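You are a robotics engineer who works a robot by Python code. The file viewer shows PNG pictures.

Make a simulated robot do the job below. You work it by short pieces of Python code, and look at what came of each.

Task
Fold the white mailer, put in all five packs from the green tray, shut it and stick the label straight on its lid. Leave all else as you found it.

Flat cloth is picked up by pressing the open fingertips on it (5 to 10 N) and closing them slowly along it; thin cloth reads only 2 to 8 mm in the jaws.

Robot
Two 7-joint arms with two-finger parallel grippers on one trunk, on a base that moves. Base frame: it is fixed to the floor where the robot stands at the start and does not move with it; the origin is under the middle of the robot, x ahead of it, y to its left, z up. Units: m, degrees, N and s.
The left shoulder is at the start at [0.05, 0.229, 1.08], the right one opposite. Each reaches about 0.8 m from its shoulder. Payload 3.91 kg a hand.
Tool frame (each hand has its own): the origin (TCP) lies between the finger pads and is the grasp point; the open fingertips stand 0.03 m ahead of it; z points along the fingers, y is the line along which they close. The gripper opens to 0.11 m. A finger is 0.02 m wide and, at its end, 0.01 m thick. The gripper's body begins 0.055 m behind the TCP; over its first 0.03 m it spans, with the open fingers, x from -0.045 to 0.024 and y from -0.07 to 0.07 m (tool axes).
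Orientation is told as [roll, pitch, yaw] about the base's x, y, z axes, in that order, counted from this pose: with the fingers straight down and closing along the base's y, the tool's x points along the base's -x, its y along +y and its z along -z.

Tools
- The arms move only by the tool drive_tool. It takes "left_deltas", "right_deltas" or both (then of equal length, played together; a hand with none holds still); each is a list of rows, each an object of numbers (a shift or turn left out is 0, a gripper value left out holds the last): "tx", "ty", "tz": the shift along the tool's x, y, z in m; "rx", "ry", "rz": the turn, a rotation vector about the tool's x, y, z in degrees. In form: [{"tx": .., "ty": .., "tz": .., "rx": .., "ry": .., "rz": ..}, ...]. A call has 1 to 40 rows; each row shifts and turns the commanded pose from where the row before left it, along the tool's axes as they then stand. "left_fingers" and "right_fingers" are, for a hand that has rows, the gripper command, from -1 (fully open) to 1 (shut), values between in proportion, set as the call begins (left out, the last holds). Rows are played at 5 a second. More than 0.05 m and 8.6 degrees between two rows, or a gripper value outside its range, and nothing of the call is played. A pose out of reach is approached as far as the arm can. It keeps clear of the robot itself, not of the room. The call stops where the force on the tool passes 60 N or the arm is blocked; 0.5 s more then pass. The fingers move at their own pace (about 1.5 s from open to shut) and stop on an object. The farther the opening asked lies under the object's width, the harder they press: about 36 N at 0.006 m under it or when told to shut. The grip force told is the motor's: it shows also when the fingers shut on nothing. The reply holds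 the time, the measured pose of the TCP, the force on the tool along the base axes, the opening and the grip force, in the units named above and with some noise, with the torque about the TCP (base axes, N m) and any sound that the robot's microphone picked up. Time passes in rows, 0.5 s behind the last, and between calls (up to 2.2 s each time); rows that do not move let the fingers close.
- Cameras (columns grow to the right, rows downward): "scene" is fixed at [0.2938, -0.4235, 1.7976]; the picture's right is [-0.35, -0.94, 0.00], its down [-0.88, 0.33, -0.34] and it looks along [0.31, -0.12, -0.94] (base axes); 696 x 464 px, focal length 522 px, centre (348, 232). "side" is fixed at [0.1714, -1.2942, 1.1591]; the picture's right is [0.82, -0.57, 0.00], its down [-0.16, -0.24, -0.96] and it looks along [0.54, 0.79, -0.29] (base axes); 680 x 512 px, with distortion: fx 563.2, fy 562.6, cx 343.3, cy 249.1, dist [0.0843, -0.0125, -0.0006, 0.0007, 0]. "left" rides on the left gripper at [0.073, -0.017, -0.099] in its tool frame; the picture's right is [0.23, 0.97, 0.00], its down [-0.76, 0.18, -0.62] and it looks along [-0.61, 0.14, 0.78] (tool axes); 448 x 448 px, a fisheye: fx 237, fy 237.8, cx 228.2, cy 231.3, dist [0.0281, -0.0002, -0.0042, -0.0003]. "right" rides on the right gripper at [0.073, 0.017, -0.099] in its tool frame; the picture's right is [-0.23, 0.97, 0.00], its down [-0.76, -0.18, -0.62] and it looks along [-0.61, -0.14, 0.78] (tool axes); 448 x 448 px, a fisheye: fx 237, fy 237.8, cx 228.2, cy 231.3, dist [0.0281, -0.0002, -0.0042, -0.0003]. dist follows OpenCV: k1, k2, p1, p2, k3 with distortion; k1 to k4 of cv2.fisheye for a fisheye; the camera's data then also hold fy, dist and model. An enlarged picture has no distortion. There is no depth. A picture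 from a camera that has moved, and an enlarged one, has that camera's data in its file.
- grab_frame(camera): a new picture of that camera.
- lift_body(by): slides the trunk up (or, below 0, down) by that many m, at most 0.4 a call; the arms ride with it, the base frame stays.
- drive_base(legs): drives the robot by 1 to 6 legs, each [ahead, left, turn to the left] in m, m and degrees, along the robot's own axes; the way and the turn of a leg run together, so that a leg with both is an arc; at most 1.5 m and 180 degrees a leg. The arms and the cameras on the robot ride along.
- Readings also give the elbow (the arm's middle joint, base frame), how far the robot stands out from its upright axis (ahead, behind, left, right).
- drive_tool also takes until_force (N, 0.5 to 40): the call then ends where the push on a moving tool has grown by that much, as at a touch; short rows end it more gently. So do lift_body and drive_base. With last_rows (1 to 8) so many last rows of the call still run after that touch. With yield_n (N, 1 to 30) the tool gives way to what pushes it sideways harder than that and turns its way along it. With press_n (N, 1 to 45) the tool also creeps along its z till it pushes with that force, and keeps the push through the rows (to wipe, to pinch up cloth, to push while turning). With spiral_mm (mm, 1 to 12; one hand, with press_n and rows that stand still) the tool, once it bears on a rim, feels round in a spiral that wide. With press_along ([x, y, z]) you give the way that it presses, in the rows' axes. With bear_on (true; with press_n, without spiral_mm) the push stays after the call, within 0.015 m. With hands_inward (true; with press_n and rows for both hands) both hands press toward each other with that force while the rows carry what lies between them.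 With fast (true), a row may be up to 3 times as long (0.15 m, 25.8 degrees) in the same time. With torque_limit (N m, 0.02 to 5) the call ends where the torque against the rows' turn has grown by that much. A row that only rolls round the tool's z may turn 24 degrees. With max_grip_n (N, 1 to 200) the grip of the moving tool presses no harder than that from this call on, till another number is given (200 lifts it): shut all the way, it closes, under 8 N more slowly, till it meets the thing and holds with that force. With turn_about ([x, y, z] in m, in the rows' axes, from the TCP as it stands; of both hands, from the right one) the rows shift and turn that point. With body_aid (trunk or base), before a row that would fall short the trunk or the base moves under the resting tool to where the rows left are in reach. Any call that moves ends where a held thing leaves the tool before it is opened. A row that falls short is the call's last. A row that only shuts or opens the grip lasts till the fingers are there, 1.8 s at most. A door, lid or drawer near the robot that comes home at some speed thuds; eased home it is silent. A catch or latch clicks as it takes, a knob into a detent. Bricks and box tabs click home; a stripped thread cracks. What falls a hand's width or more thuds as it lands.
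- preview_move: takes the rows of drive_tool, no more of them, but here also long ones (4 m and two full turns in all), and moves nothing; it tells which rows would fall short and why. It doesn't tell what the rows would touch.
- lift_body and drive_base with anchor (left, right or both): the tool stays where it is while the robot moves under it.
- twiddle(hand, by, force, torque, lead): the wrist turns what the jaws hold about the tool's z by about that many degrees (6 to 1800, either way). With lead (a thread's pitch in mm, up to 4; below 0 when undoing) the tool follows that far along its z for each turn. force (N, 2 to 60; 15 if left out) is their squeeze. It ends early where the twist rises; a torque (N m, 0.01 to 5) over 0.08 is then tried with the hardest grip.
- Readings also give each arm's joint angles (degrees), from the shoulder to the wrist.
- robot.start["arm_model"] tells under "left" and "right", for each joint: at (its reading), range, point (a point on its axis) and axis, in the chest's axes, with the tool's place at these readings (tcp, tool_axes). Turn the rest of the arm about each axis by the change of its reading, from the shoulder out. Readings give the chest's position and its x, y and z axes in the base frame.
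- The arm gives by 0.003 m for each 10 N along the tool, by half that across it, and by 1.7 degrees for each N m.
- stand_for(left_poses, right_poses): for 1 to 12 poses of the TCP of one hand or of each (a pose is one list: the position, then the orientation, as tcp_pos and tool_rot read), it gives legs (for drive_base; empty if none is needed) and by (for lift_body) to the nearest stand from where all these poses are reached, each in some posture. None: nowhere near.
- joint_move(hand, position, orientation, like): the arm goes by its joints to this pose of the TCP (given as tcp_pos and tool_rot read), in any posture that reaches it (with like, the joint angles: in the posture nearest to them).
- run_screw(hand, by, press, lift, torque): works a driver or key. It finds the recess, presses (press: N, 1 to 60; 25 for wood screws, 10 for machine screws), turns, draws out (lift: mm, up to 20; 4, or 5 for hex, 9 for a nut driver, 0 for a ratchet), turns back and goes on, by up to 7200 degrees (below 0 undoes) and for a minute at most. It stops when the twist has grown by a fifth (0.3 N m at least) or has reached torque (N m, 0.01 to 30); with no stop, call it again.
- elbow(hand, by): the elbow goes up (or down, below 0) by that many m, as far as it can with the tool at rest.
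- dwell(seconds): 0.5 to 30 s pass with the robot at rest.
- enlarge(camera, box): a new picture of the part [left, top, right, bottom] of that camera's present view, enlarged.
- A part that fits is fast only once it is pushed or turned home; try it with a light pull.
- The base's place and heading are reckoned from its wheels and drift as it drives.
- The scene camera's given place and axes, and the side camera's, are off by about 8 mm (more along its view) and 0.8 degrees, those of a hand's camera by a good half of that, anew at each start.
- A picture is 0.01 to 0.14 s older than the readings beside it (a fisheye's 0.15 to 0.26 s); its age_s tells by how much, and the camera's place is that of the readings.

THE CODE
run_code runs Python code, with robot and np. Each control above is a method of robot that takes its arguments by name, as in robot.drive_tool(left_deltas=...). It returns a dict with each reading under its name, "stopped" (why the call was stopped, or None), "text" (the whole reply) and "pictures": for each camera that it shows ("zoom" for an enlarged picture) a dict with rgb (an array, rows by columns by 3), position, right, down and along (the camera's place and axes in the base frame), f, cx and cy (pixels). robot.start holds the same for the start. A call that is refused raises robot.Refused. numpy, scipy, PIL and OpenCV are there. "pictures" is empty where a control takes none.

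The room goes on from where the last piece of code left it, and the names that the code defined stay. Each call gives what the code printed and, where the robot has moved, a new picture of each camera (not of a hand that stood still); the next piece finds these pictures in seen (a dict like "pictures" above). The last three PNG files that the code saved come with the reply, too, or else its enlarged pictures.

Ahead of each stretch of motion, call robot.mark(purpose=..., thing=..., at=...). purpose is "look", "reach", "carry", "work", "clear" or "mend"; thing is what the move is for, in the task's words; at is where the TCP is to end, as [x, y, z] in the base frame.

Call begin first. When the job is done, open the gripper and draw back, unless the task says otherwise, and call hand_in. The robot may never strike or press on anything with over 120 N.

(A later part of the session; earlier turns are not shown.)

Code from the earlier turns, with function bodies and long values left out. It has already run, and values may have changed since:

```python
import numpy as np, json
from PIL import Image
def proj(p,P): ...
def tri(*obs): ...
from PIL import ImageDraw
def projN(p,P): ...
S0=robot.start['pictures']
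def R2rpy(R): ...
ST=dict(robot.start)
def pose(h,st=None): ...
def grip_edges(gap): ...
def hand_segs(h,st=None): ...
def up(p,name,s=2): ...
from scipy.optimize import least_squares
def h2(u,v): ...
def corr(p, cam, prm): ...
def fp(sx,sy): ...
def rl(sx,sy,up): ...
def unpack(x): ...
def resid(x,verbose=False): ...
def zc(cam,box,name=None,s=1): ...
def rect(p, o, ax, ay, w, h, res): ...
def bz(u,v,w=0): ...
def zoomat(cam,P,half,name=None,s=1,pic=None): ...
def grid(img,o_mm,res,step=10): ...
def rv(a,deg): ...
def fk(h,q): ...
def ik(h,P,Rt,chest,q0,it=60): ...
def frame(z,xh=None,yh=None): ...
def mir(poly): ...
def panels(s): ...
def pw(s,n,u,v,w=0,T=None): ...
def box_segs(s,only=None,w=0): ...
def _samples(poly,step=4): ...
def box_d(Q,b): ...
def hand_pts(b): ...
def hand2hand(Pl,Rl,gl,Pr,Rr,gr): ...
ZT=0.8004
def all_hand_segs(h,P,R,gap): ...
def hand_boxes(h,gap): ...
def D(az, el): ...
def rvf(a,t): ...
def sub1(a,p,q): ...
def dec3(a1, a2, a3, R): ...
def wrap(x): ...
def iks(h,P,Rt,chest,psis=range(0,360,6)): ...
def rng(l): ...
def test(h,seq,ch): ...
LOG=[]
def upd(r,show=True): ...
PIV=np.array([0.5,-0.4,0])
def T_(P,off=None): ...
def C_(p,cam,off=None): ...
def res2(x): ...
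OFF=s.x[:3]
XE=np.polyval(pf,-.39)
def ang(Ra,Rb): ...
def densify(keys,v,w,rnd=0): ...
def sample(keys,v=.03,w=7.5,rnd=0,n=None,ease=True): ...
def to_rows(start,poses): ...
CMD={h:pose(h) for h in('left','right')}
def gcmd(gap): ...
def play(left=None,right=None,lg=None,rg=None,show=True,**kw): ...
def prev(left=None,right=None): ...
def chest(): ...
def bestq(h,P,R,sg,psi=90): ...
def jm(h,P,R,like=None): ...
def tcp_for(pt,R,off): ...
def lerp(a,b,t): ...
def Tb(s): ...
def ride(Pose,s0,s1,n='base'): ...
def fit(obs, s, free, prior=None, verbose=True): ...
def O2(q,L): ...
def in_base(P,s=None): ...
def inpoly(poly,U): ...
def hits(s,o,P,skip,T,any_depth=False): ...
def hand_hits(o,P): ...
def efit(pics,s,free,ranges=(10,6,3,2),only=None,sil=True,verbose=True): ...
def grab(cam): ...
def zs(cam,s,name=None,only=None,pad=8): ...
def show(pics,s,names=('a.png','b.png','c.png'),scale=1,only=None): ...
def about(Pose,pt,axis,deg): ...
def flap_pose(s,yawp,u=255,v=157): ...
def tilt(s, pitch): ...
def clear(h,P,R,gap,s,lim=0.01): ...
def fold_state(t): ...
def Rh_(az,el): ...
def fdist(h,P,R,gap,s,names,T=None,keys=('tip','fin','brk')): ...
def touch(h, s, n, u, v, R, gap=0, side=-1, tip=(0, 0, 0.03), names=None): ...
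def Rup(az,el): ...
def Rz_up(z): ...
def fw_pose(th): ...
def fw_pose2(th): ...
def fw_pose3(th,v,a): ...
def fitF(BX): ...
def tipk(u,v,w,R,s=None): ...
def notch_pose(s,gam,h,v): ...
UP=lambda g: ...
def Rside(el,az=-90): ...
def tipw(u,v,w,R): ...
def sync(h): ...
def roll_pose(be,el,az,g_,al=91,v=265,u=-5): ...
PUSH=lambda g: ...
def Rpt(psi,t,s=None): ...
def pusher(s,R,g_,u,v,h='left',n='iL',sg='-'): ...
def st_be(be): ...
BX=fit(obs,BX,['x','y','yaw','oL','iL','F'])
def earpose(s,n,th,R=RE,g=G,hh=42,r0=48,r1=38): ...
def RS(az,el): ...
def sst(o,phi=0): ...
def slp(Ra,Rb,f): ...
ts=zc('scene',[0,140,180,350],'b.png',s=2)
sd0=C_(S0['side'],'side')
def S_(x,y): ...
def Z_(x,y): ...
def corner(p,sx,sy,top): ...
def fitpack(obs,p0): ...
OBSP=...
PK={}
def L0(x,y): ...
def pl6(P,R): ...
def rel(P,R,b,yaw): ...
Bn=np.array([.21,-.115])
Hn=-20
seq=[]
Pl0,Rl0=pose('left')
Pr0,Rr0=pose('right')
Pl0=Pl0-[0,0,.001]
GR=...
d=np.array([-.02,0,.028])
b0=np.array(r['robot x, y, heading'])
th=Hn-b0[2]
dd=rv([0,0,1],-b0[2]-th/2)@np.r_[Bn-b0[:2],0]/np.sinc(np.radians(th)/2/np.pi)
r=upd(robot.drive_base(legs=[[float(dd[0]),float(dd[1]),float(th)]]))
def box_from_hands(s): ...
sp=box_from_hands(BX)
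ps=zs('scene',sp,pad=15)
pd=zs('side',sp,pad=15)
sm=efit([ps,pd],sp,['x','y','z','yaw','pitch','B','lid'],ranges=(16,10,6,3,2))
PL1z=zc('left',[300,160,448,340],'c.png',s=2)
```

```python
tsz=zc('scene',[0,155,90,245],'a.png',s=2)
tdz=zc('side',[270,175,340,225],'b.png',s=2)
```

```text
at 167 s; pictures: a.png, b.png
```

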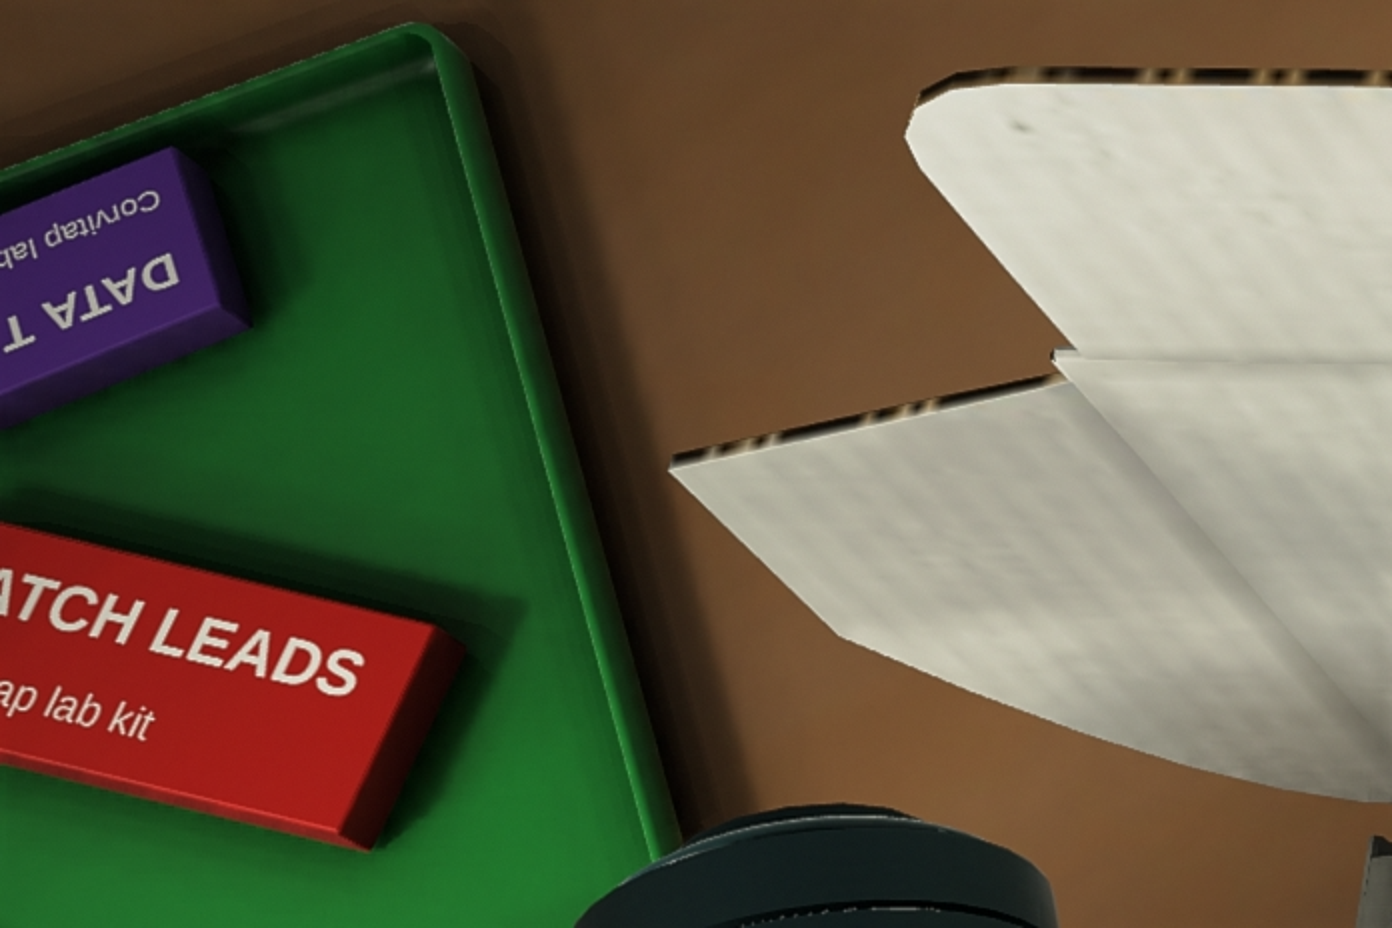

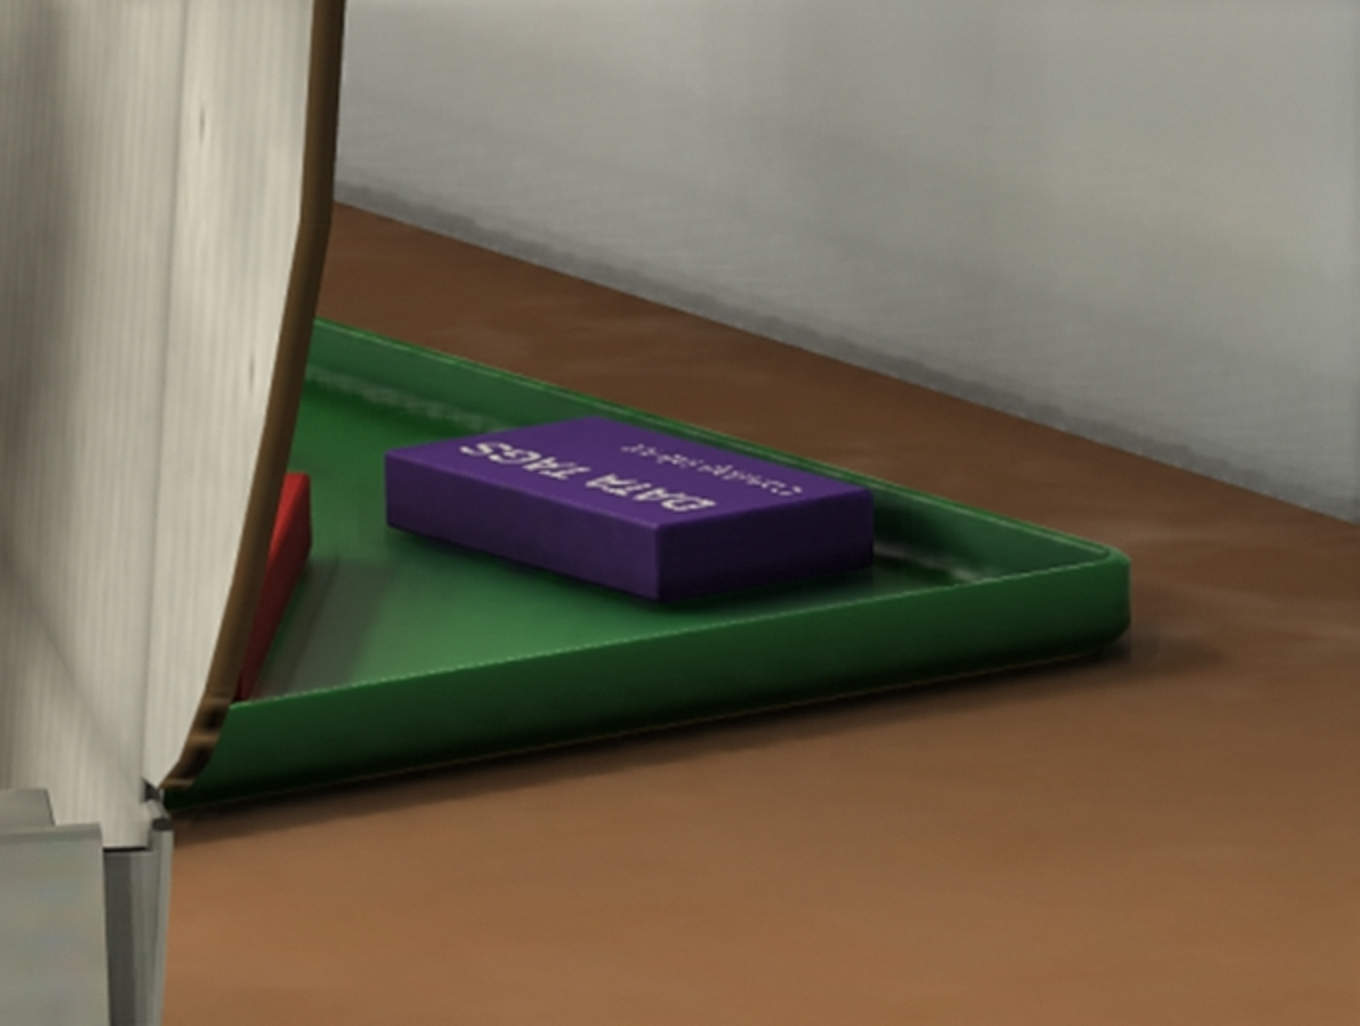

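```python
def px(p,x,y,k=2): return (p,(x+.5)/k-.5,(y+.5)/k-.5)
A_=lambda x,y:px(PL1z,x,y); B_=lambda x,y:px(tsz,x,y); Dd=lambda x,y:px(tdz,x,y)
# (obs, key, fixed camera?, sigma mm)
OBS={k:[(o,kk,True,3. if o[0] is sd0 else 1.) for o,kk in v[0]] for k,v in OBSP.items()}
OBS['orange']+=[(A_(*a),k,False,1.) for a,k in[((329,323),(-1,-1,1)),((530,303),(-1,1,1)),((407,515),(1,1,1)),((251,527),(1,-1,1)),((308,297),(-1,-1,0)),((498,280),(-1,1,0)),((234,500),(1,-1,0))]]
OBS['blue']+=[(A_(*a),k,False,1.) for a,k in[((615,293),(-1,1,1)),((527,443),(-1,-1,1)),((582,268),(-1,1,0)),((499,414),(-1,-1,0))]]
OBS['red']+=[(A_(*a),k,False,1.) for a,k in[((326,572),(-1,1,0)),((530,667),(1,1,1))]]+[(B_(*a),k,True,1.) for a,k in[((440,626),(-1,-1,1)),((339,832),(-1,1,1)),((467,650),(-1,-1,0)),((372,852),(-1,1,0))]]+[(Dd(309,473),(1,-1,1),True,1.),(Dd(311,541),(1,-1,0),True,1.)]
OBS['teal']+=[(A_(*a),k,False,1.) for a,k in[((645,642),(-1,-1,1)),((782,636),(-1,1,1)),((688,715),(1,1,1)),((565,717),(1,-1,1)),((623,617),(-1,-1,0)),((756,611),(-1,1,0)),((545,693),(1,-1,0))]]
OBS['purple']+=[(B_(*a),k,True,1.) for a,k in[((175,146),(-1,-1,1)),((221,304),(-1,1,1)),((252,326),(-1,1,0))]]+[(Dd(*a),k,True,1.) for a,k in[((385,454),(1,1,1)),((596,417),(1,-1,1)),((873,490),(-1,-1,1)),((658,526),(-1,1,1)),((386,525),(1,1,0)),((659,602),(-1,1,0)),((873,565),(-1,-1,0))]]
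cB=np.array([sm['x'],sm['y'],0])
def old_from_new(P,dl): return rv([0,0,1],-dl[2])@(P-cB-np.r_[dl[:2],0])+cB
def cornerZ(p,k,zf):
    x,y,yaw,L,W,H=p;return np.array([x,y,zf+H*k[2]])+rv([0,0,1],yaw)@[k[0]*L/2,k[1]*W/2,0]
KS=list(PK)
def rs_all(x,verbose=False):
    dl=x[:3];zf=x[3];o=[]
    for i,k in enumerate(KS):
        p=x[4+6*i:10+6*i];e=[]
        for (pic,u,v),kk,fx,sg in OBS[k]:
            P=cornerZ(p,kk,zf)
            if fx: P=old_from_new(P,dl)
            uu,vv=proj(pic,P);mpp=np.linalg.norm(P-pic['position'])/pic['f']*1000
            o+=[(uu-u)*mpp/sg,(vv-v)*mpp/sg];e.append(np.hypot(uu-u,vv-v)*mpp)
        if verbose: print(k,np.round(p,4),np.round(e,1))
    return np.r_[o,(dl[0]-.006)*1500,(dl[1]-.0084)*1500,(dl[2]+.23)/.12,(zf-ZT-.003)*700]
x0=np.r_[.006,.008,-.2,ZT+.003,np.concatenate([PK[k] for k in KS])]
so=least_squares(rs_all,x0,x_scale=np.r_[.001,.001,1,.001,np.tile([.001,.001,1,.001,.001,.001],5)],loss='soft_l1')
print(so.x[:4]);rs_all(so.x,True);
```

```text
[0.0056 0.0096 0.0048 0.8061]
orange [ 0.7592  0.0366 -0.1961  0.0841  0.049   0.0109] [0.5 0.6 0.7 0.6 1.6 0.6 0.6 2.9 1.8 4.  0.6 0.4 0.6 0.7 0.7 0.6 0.2]
blue [ 0.7406  0.1402 92.8322  0.1169  0.0546  0.0115] [0.6 1.6 1.7 2.3 3.6 1.1 1.6 3.5 0.3 0.3 1.3 0.8]
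red [ 0.896   0.0874 56.2861  0.1089  0.0443  0.0106] [0.6 2.2 2.9 1.5 3.4 0.8 1.2 2.4 2.9 1.3 0.5 0.5 0.2 1.2 0.5 0.5 0.3]
purple [ 0.9852  0.0963 96.139   0.0681  0.0393  0.01  ] [0.2 0.6 0.9 2.5 1.5 2.5 1.8 1.7 0.7 0.3 0.4 0.5 0.3 0.2 0.1 1.3 1.2 1.4]
teal [ 0.9255  0.2048 -1.7456  0.0588  0.0493  0.0108] [1.  2.7 2.4 2.2 2.4 0.9 1.1 2.7 0.1 0.9 0.4 0.3]
at 167 s; pictures: none, as the robot has not moved
```

```python
dl=so.x[:3].copy();ZF=so.x[3]
for i,k in enumerate(KS): PK[k]=so.x[4+6*i:10+6*i].copy()
def newf(P): return rv([0,0,1],dl[2])@(np.array(P)-cB)+cB+np.r_[dl[:2],0]
OFF_old=OFF.copy()
pn=newf(T_(PIV,OFF_old));OFF=np.r_[(pn-PIV)[:2],OFF_old[2]+dl[2]];print(OFF,T_([.9,.1,.8])-newf(T_([.9,.1,.8],OFF_old)))
XE=XE+dl[0]
def repic(p):
    q=dict(p);q['position']=newf(p['position']);Rz=rv([0,0,1],dl[2])
    for k in('right','down','along'): q[k]=Rz@p[k]
    return q
tsN,tszN,tdzN,sd0N=map(repic,(ts,tsz,tdz,sd0))
OBS={k:[((({id(ts):tsN,id(tsz):tszN,id(tdz):tdzN,id(sd0):sd0N}.get(id(o[0]),o[0])),o[1],o[2]),kk,sg) for o,kk,fx,sg in v] for k,v in OBS.items()}
print('rim corner',tri(px(tszN,432,30),px(tdzN,1118,553)))
zr=ZT+.016
def topview(p,z,name=None,x0=.65,y0=.27,w=.31,h=.40,res=.0004):
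    img=rect(p,np.array([x0+h,y0,z]),np.array([0,-1.,0]),np.array([-1.,0,0]),w,h,res)
    im=Image.fromarray(img);d=ImageDraw.Draw(im)
    f=lambda P:((y0-P[1])/res,(x0+h-P[0])/res)
    for k,p_ in PK.items():
        d.line([f(cornerZ(p_,kk,ZF)) for kk in[(1,1,1),(1,-1,1),(-1,-1,1),(-1,1,1),(1,1,1)]],fill=(255,255,0))
    for x in np.arange(.65,1.06,.05): d.line([f([x,y0]),f([x,y0-.008])],fill='white');d.text(f([x,y0-.01]),f'{x:.2f}')
    for y in np.arange(0,.27,.05): d.line([f([x0,y]),f([x0+.008,y])],fill='white');d.text(f([x0+.015,y]),f'{y:.2f}')
    if name: im.save(name)
    return im
a1=topview(PL1z,.817);a2=topview(tsN,.817)
im=Image.new('RGB',(a1.width*2,a1.height));im.paste(a1,(0,0));im.paste(a2,(a1.width,0));im.save('a.png')
```

```text
[0.0092 0.0003 0.0816] [0. 0. 0.]
rim corner (array([1.0174, 0.011 , 0.8155]), [0.0001950339914648592, 0.0001950339914649529])
at 167 s; pictures: a.png
```

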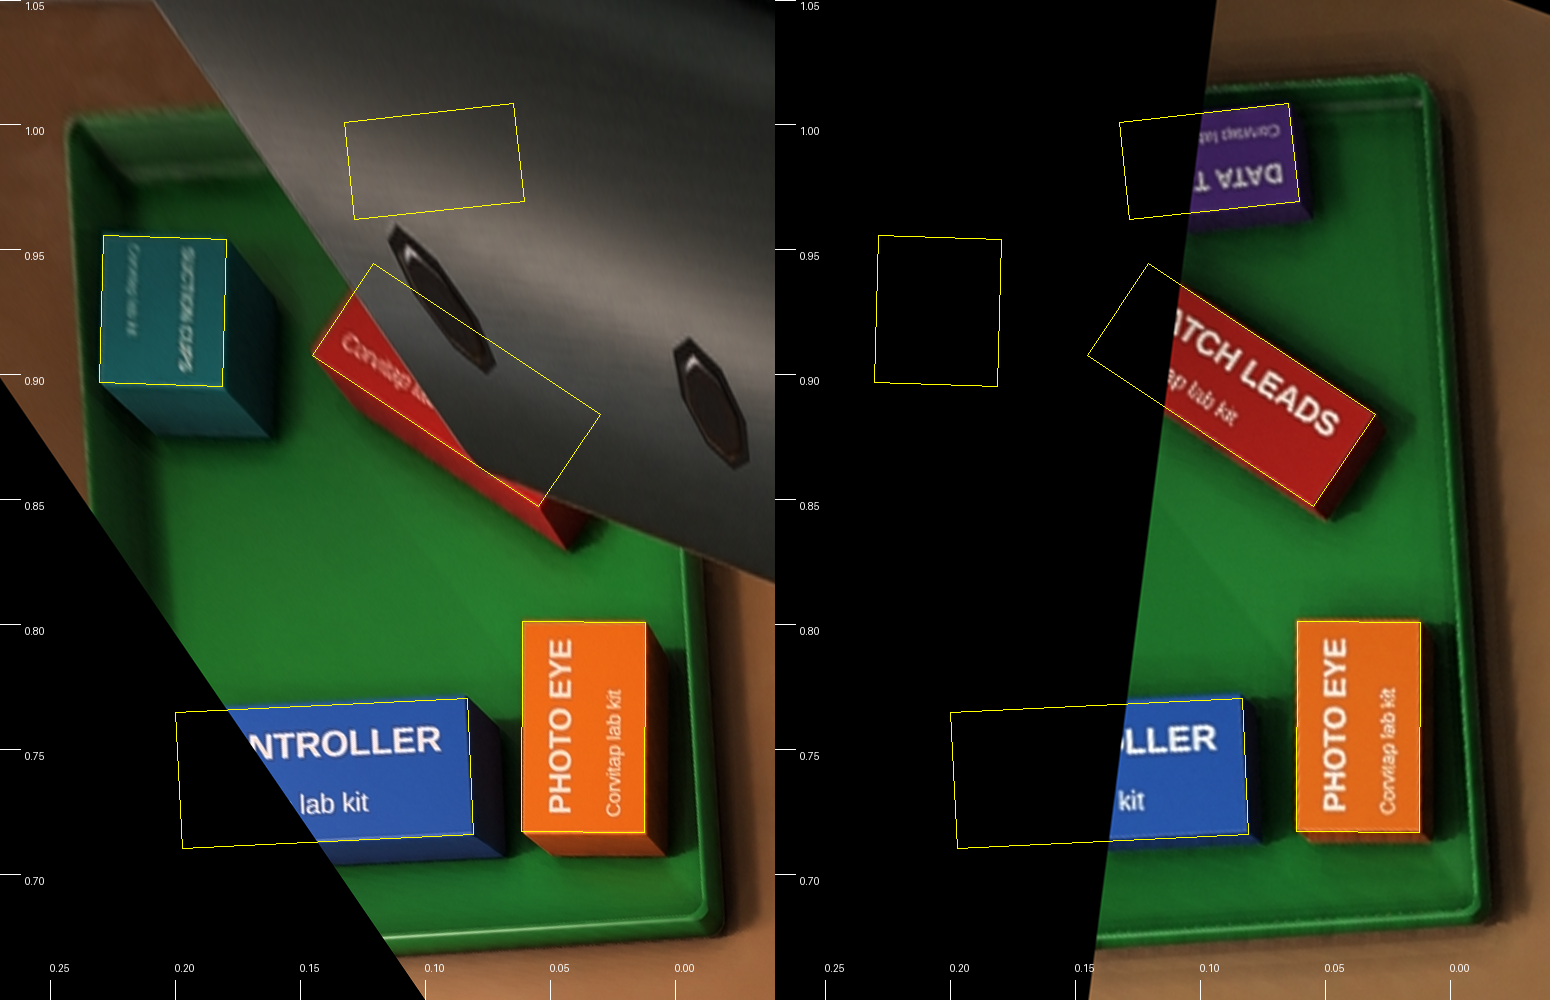

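```python
sync('left');sync('right')
Pl1,Rl1=pose('left');Pr1,Rr1=pose('right')
eu=D(sp['yaw'],0);d=-.012*eu
tl=np.r_[(Pl1+d)[:2],.8605];tr_=np.r_[(Pr1+d)[:2],.8675]
robot.mark(purpose='carry',thing='mailer',at=[float(x) for x in tl])
fs=[(.3,.15),(.7,.42),(1,.7),(1,.9),(1,1)]
mk=lambda P0,P1,R:[(np.r_[(P0+(P1-P0)*a)[:2],(P0+(P1-P0)*b)[2]],R) for a,b in fs]
r=play(left=mk(Pl1,tl,Rl1),right=mk(Pr1,tr_,Rr1))
BX.update(box_from_hands(BX));BX.update(z=.8019,pitch=0,B=85.8,lid=-1.9)
print({k:round(BX[k],4) for k in('x','y','z','yaw')})
```

```text
t 168.4 stopped: None
  left [0.6312, -0.1267, 0.8612] [0.0, 0.0, -20.9] F [-1.3, 1.8, 0.8] M [-0.06, -0.26, -0.02] gap 0.0088 33.8 q [83.1, 41.3, -87.2, 115.3, -95.5, 90.5, -106.9]
  right [0.5512, -0.3644, 0.8675] [-0.2, -0.4, -21.0] F [-1.0, -0.4, 1.8] M [0.04, -0.11, -0.06] gap 0.0085 35.5 q [73.7, 35.5, -74.9, 112.5, 79.4, -100.1, 75.0]
  > left joints allow a turn about the tool's z of: [60.0, -280.0]
  > right joints allow a turn about the tool's z of: [100.0, -240.0]
  err left [0.8 0.2 0.7] 0.1
  err right [-0.5 -1.   0. ] 0.1
{'x': np.float64(0.5984), 'y': np.float64(-0.2498), 'z': 0.8019, 'yaw': np.float64(-21.1305)}
at 168 s; pictures: scene, right, left, side
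```

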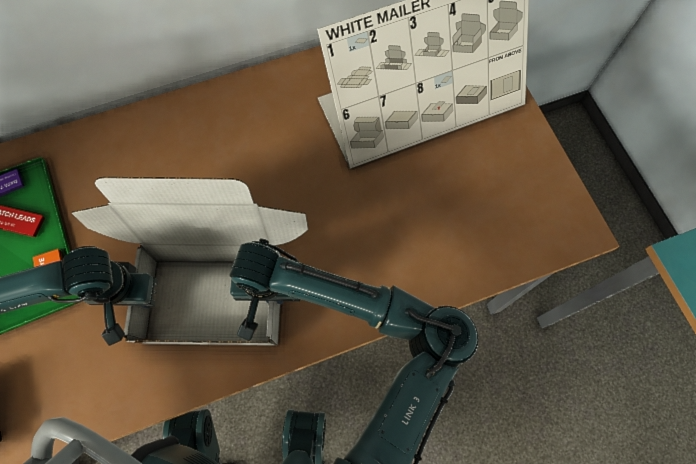

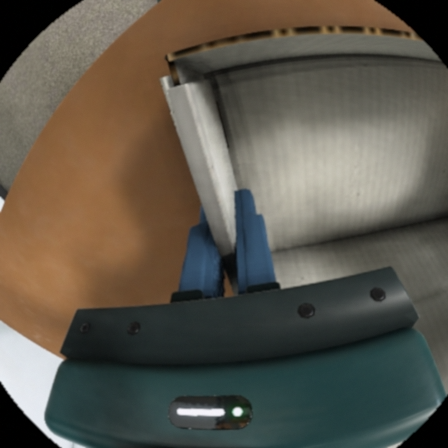

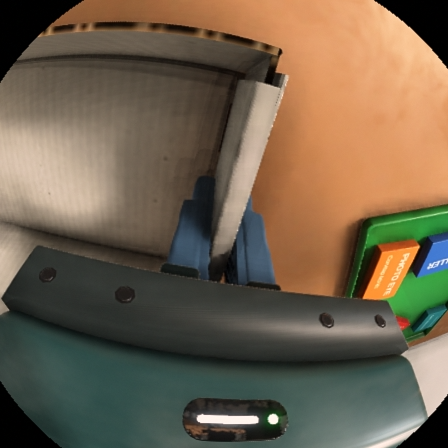

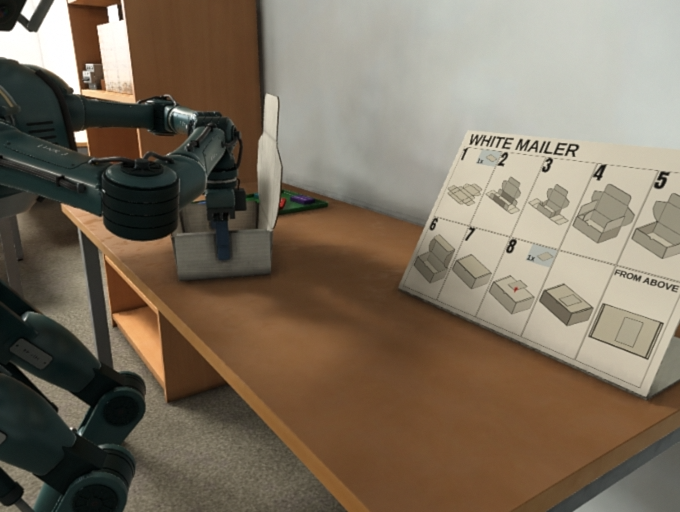

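```python
def testR(h,seq):
    ch=chest();hd=ST['robot x, y, heading'][2]
    test(h,[(n,*rel(P,R,ch[:2],hd)) for n,P,R in seq],[0,0,ch[2]])
def tuck_pose(s,tau,gam=62,r=45,vv=-86,back=0):
    t=dict(s);t['T']=tau;Rt=panels(t)['T'][0];a=np.radians(gam)
    R=frame(Rt@[-np.cos(a),np.sin(a),0],xh=Rt[:,0])
    return pw(t,'T',323+r,vv)-R[:,2]*(.03+back),R
seq=[]
for tau in(0,30,60,90,110,130):
    t=dict(BX);t['T']=tau;P,R=tuck_pose(BX,tau);seq.append((f'T{tau}',P,R));print(tau,in_base(P),{k:v for k,v in clear('right',P,R,.003,t,.02).items() if k[-1]!='T'})
seq.append(('pre',*tuck_pose(BX,0,back=.07)))
testR('right',seq)
Rw=slp(CMD['right'][1],tuck_pose(BX,0)[1],.7)
kR=[CMD['right'],tipk(-4,-126,100,CMD['right'][1]),tipk(0,-165,150,slp(CMD['right'][1],Rw,.35)),tipk(20,-225,240,Rw)]
pR=sample(kR,v=.032,w=8,rnd=1)
def Rpack(az,tilt=0,about='y'):
    R=frame([0,0,-1],xh=D(az,0));return R@rv([0,1,0] if about=='y' else [1,0,0],tilt)
def pk_grasp(k,R,dz=.002):
    p=PK[k];return np.array([p[0],p[1],ZF+dz])-R[:,2]*.03,R
Rb=Rpack(PK['blue'][2]);gb=pk_grasp('blue',Rb)
kL=[CMD['left'],tipk(-14,126,104,CMD['left'][1]),tipk(-10,200,115,slp(CMD['left'][1],Rb,.3)),(gb[0]+[0,-.04,.07],slp(CMD['left'][1],Rb,.92)),(gb[0]+[0,0,.035],Rb)]
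pL=sample(kL,v=.034,w=8,rnd=.8)
print(len(pR),len(pL))
for P,R in pR: print('R',in_base(P+R@[0,0,.03]),clear('right',P,R,.04,BX,.012))
for P,R in pL: print('L',in_base(P+R@[0,0,.03]),clear('left',P,R,.066,BX,.012))
prev(left=pL,right=pR)
```

```text
0 [ 111.6 -112.5  298.1] {}
30 [  81.4 -112.5  293.4] {}
60 [  57.6 -112.5  274.2] {}
90 [  46.6 -112.5  245.7] {}
110 [  48.  -112.5  225.2] {}
130 [  56.3 -112.5  206.4] {'tip-/lid': 18.9, 'body/fR': 10.7}
T0       | q6+ [[48, 174]] [99, 45, -83, 81, -34, 68, -53] | q6- [[48, 48], [84, 174]] [99, 45, -83, 81, 146, -68, 127]
T30      | q6+ [[42, 180]] [98, 56, -82, 102, -46, 48, -67] | q6- [[42, 48], [78, 180]] [98, 56, -82, 102, 134, -48, 113]
T60      | q6+ [[36, 42], [60, 180]] [89, 64, -78, 119, -61, 28, -82] | q6- [[36, 66], [78, 180]] [89, 64, -78, 119, 119, -28, 98]
T90      | q6+ [[36, 180]] [71, 68, -73, 125, -59, 8, -121] | q6- [[36, 180]] [71, 68, -73, 125, 121, -8, 58]
T110     | q6+ [[36, 102], [114, 180]] [60, 66, -71, 123, 31, 10, 122] | q6- [[36, 96], [108, 180]] [60, 66, -71, 123, -149, -10, -58]
T130     | q6+ [[36, 132]] [55, 62, -72, 116, 37, 24, 94] | q6- [[36, 102], [120, 180]] [55, 62, -72, 116, -143, -24, -86]
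pre      | q6+ [[48, 168]] [104, 48, -86, 74, -29, 77, -56] | q6- [[48, 48], [84, 168]] [104, 48, -86, 74, 151, -77, 124]
13 13
R [  -2.8 -124.    50.5] {}
R [  -3.3 -127.    78.6] {}
R [  -3.3 -133.1  101.6] {}
R [  -2.6 -142.4  119.2] {}
R [  -1.5 -153.1  134.2] {}
R [   0.1 -163.6  148.5] {}
R [   2.2 -173.5  162.6] {}
R [   4.7 -182.9  176.4] {}
R [   7.5 -192.2  190.3] {}
R [  10.7 -201.4  204.4] {}
R [  14.2 -210.8  218.6] {}
R [  18.  -220.2  232.8] {}
R [  20. -225.  240.] {}
L [-14.3 126.2  45. ] {}
L [-14.  128.2  75.9] {}
L [-13.3 138.9  98.2] {}
L [-12.  161.8 108.3] {}
L [-10.3 190.5 111.4] {}
L [ -7.9 221.2 109.3] {}
L [ -5.1 253.  103.4] {}
L [ -2.1 285.   96.5] {}
L [  0.8 317.1  89.4] {}
L [  3.1 348.6  81.6] {}
L [  2.2 377.8  69.7] {}
L [ -3.9 403.1  51.6] {}
L [ -7.9 415.   41.2] {}
left hand would fall short: row 9, 10, 11, 12, 13 (row 9: joint 7 at its end (1 is at the shoulder); short by 0.03 m and 7.0 degrees; another posture of the arm reaches the last pose; with body_aid the robot looks for a place from which the rows are in reach)
at 168 s; pictures: scene, side
```

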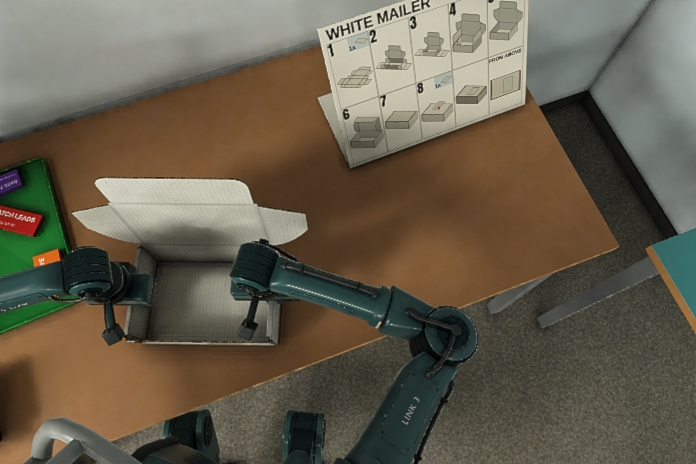

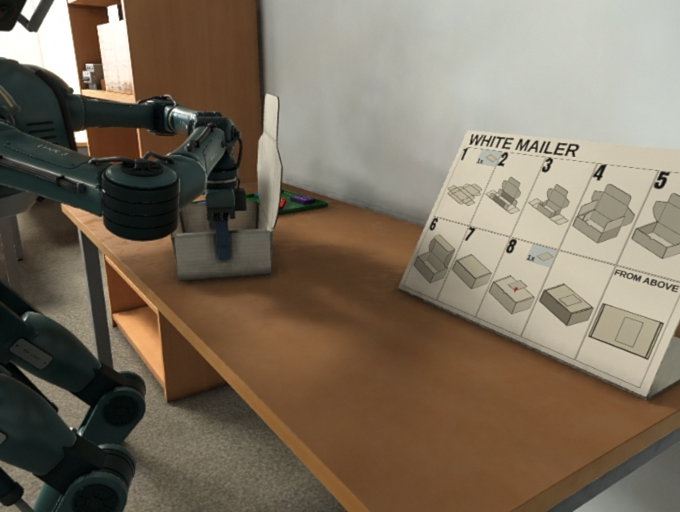

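```python
Rb=Rpack(PK['blue'][2]+180);gb=pk_grasp('blue',Rb)
Rl=CMD['left'][1]
kL=[CMD['left'],tipk(-14,126,104,slp(Rl,Rb,.03)),tipk(-10,200,115,slp(Rl,Rb,.33)),(gb[0]+[0,-.03,.07],slp(Rl,Rb,.94)),(gb[0]+[0,0,.035],Rb)]
pL=[CMD['left']]*2+sample(kL,v=.032,w=8.2,rnd=.8)
pR=[CMD['right']]*2+sample(kR,v=.032,w=8,rnd=1,n=len(pL)-2)
bad=[(i,c_1) for i,(P,R) in enumerate(pL[3:]) for c_1 in [clear('left',P,R,.066,BX,.01)] if c_1]
print(len(pL),bad);prev(left=pL,right=pR)
if not bad:
    robot.mark(purpose='reach',thing='blue pack',at=[float(x) for x in gb[0]])
    r=play(left=pL,right=pR,lg=.066,rg=.04)
    print(r['left_elbow'],r['right_elbow'])
```

```text
20 []
every row is in reach
t 174.6 stopped: None
  left [0.7398, 0.1416, 0.8751] [-0.4, -0.1, 92.8] F [0.4, 0.2, 0.5] M [0.05, 0.0, 0.02] gap 0.0662 0.0 q [82.5, 79.9, -84.0, 104.4, -91.9, 88.9, -42.5]
  right [0.5356, -0.4884, 1.0613] [9.2, 44.9, -78.7] F [0.0, 0.8, -0.4] M [0.01, -0.01, 0.01] gap 0.0394 0.0 q [86.1, 58.6, -62.9, 89.3, 132.7, -98.9, 105.5]
  > left joints allow a turn about the tool's z of: [130.0, -210.0]
  > right joints allow a turn about the tool's z of: [70.0, -290.0]
  err left [-0.8  1.4  2. ] 0.4
  err right [ 0.4 -0.  -1.5] 0.5
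[0.5121, 0.3355, 1.0696] [0.2563, -0.6478, 1.0755]
at 175 s; pictures: scene, right, left, side
```

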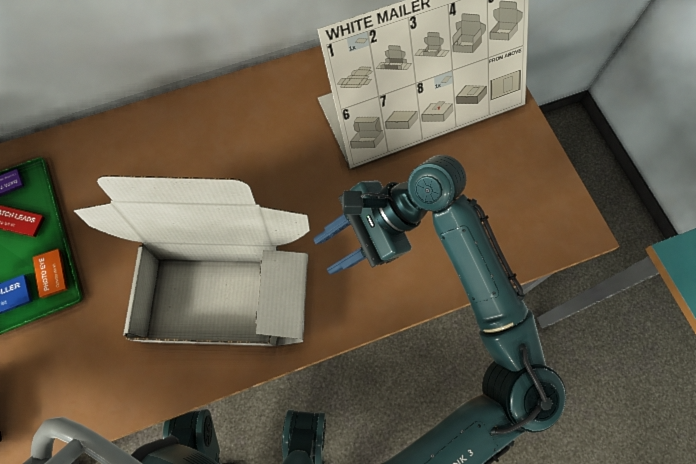

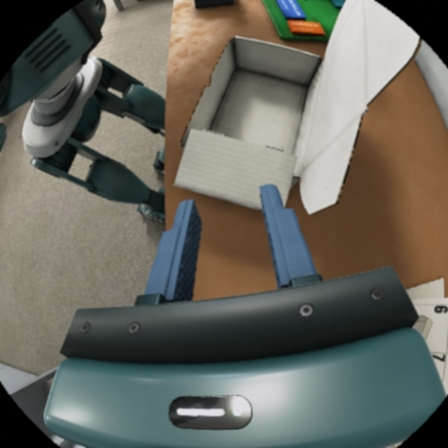

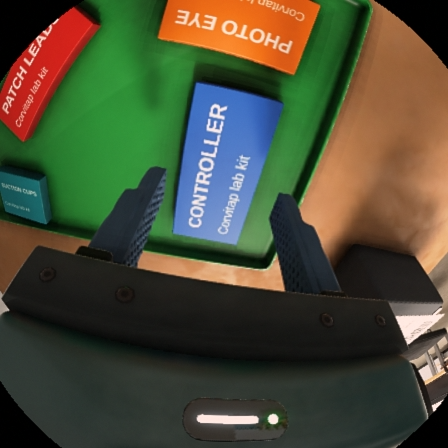

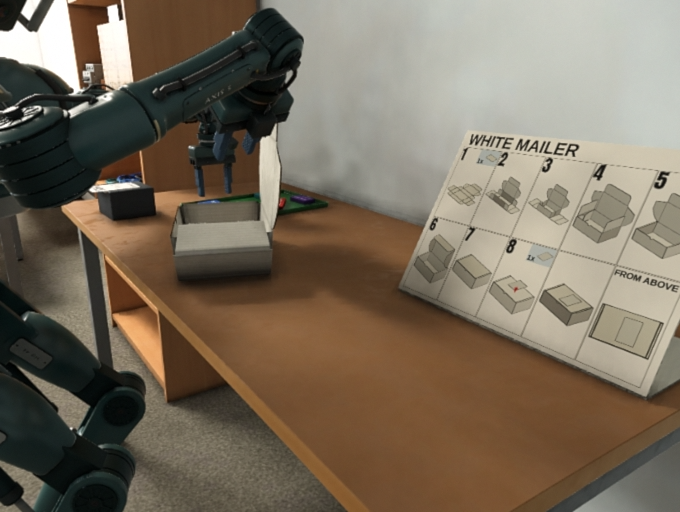

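```python
for l in LOG:
    t_=l.get('text','')
    for ln in t_.split('\n'):
        if any(w in ln.lower() for w in('sound','click','hear','microph','thud','crack')): print(l.get('t'),ln)
print(set(k for l in LOG for k in l))
ps=zs('scene',BX,'a.png',pad=15); pd=zs('side',BX,pad=15);up(pd,'b.png',2)
prz=zc('right',[160,20,340,220],'c.png',s=2)
```

```text
{'left_grip_force', 'left_mean force', 'stands out', "right joints allow a turn about the tool's z of", 'right_joint angles', 'left_moment', 'stopped in row 6 (left hand)', 'left_elbow', 't', 'right_tool_rot', 'right_still pressing with', 'chest position', 'left_tool_rot', 'chest axes', 'left_finger_gap', 'right_contact_force', "left joints allow a turn about the tool's z of", 'trunk travel left (down, up)', 'right_finger_gap', 'stopped', 'right_mean force', 'robot x, y, heading', 'right_moment', 'right_elbow', 'right_tcp_pos', 'right_grip_force', 'left_tcp_pos', 'left_joint angles', 'stopped in row 16 (left hand)', 'left_contact_force', 'stopped in row 9 (right hand)', 'text'}
at 175 s; pictures: a.png, b.png, c.png
```

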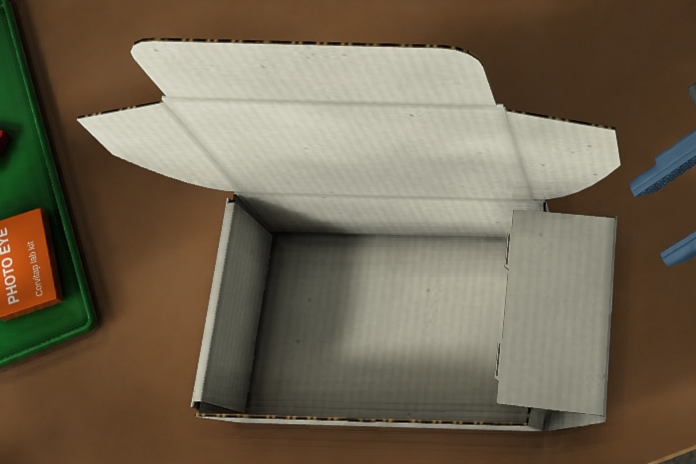

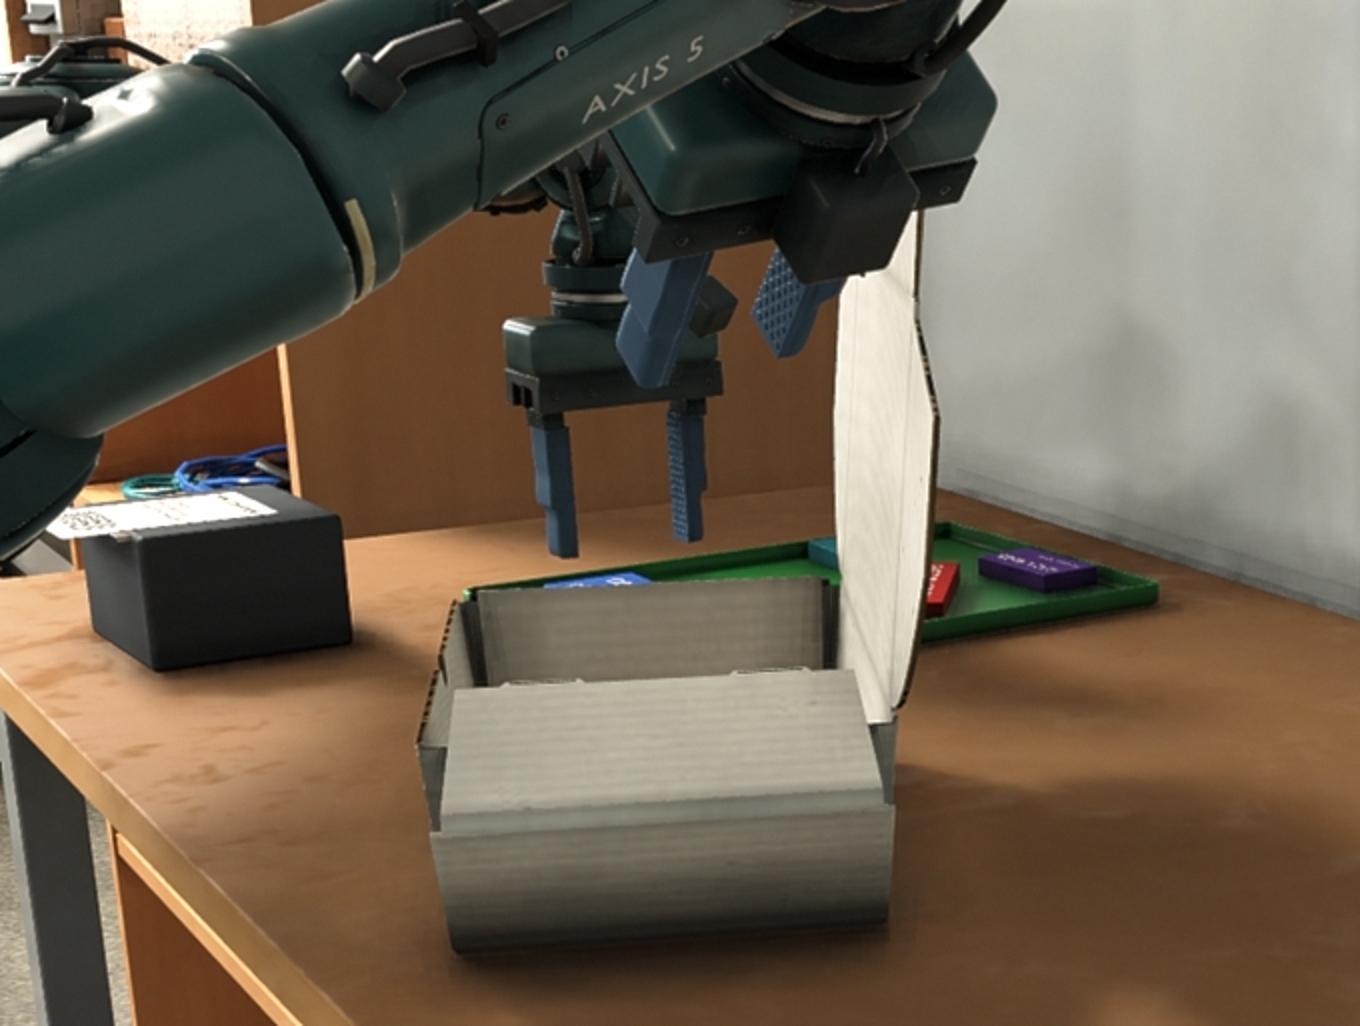

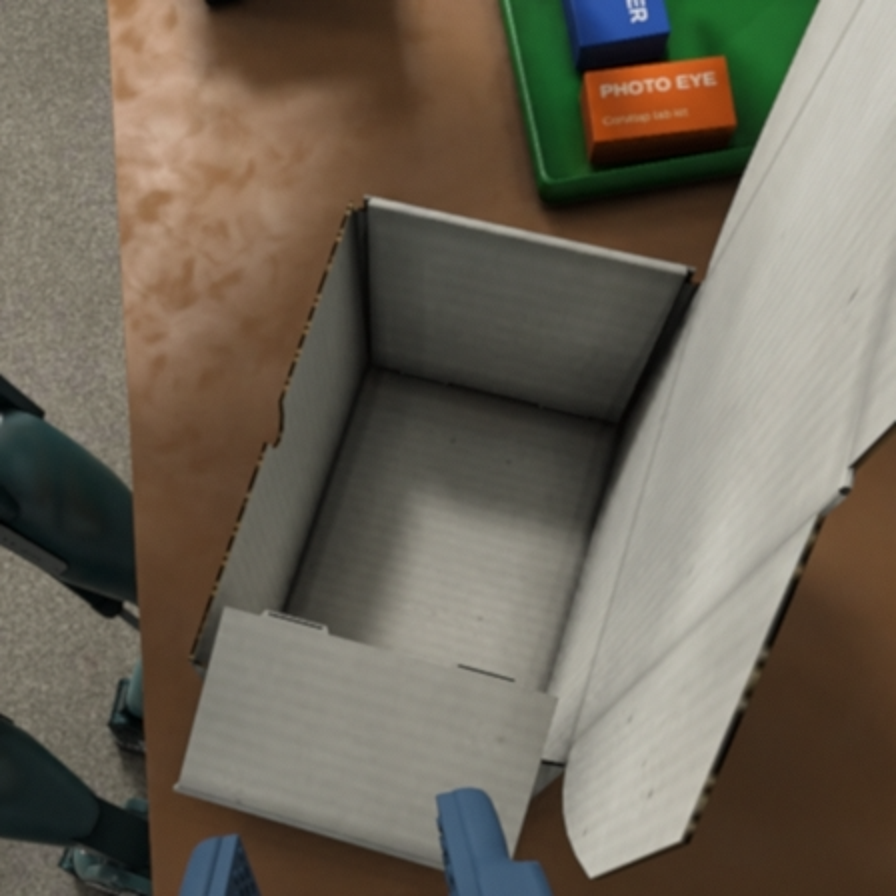

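```python
BX.update(oR=62,sR=52,iR=52,eFR=80,eBR=80)
def zP(cam,P,half,name=None,s=1):
    q=grab(cam) if cam in('left','right') else C_(S0[cam],cam);u,v=projN(q,np.array([P]));u,v=u[0],v[0];H,W=q['rgb'].shape[:2];hv=half*H/W
    return zc(cam,[max(0,u-half),max(0,v-hv),min(W,u+half),min(H,v+hv)],name,s)
def side_by(pics,name,s=2):
    ims=[Image.fromarray(p['rgb']).resize((p['rgb'].shape[1]*s,p['rgb'].shape[0]*s),Image.BICUBIC) for p in pics]
    im=Image.new('RGB',(sum(i.width for i in ims),max(i.height for i in ims)));x=0
    for i in ims: im.paste(i,(x,0));x+=i.width
    im.save(name)
a=zc('right',[205,125,285,175]);b=zc('right',[225,85,295,120])
side_by([a,b],'a.png')
zP('side',pw(BX,'iR',0,-297),45,'b.png',2)
zP('scene',pw(BX,'base',0,112,0),55,'c.png',2)
```

```text
at 175 s; pictures: a.png, b.png, c.png
```

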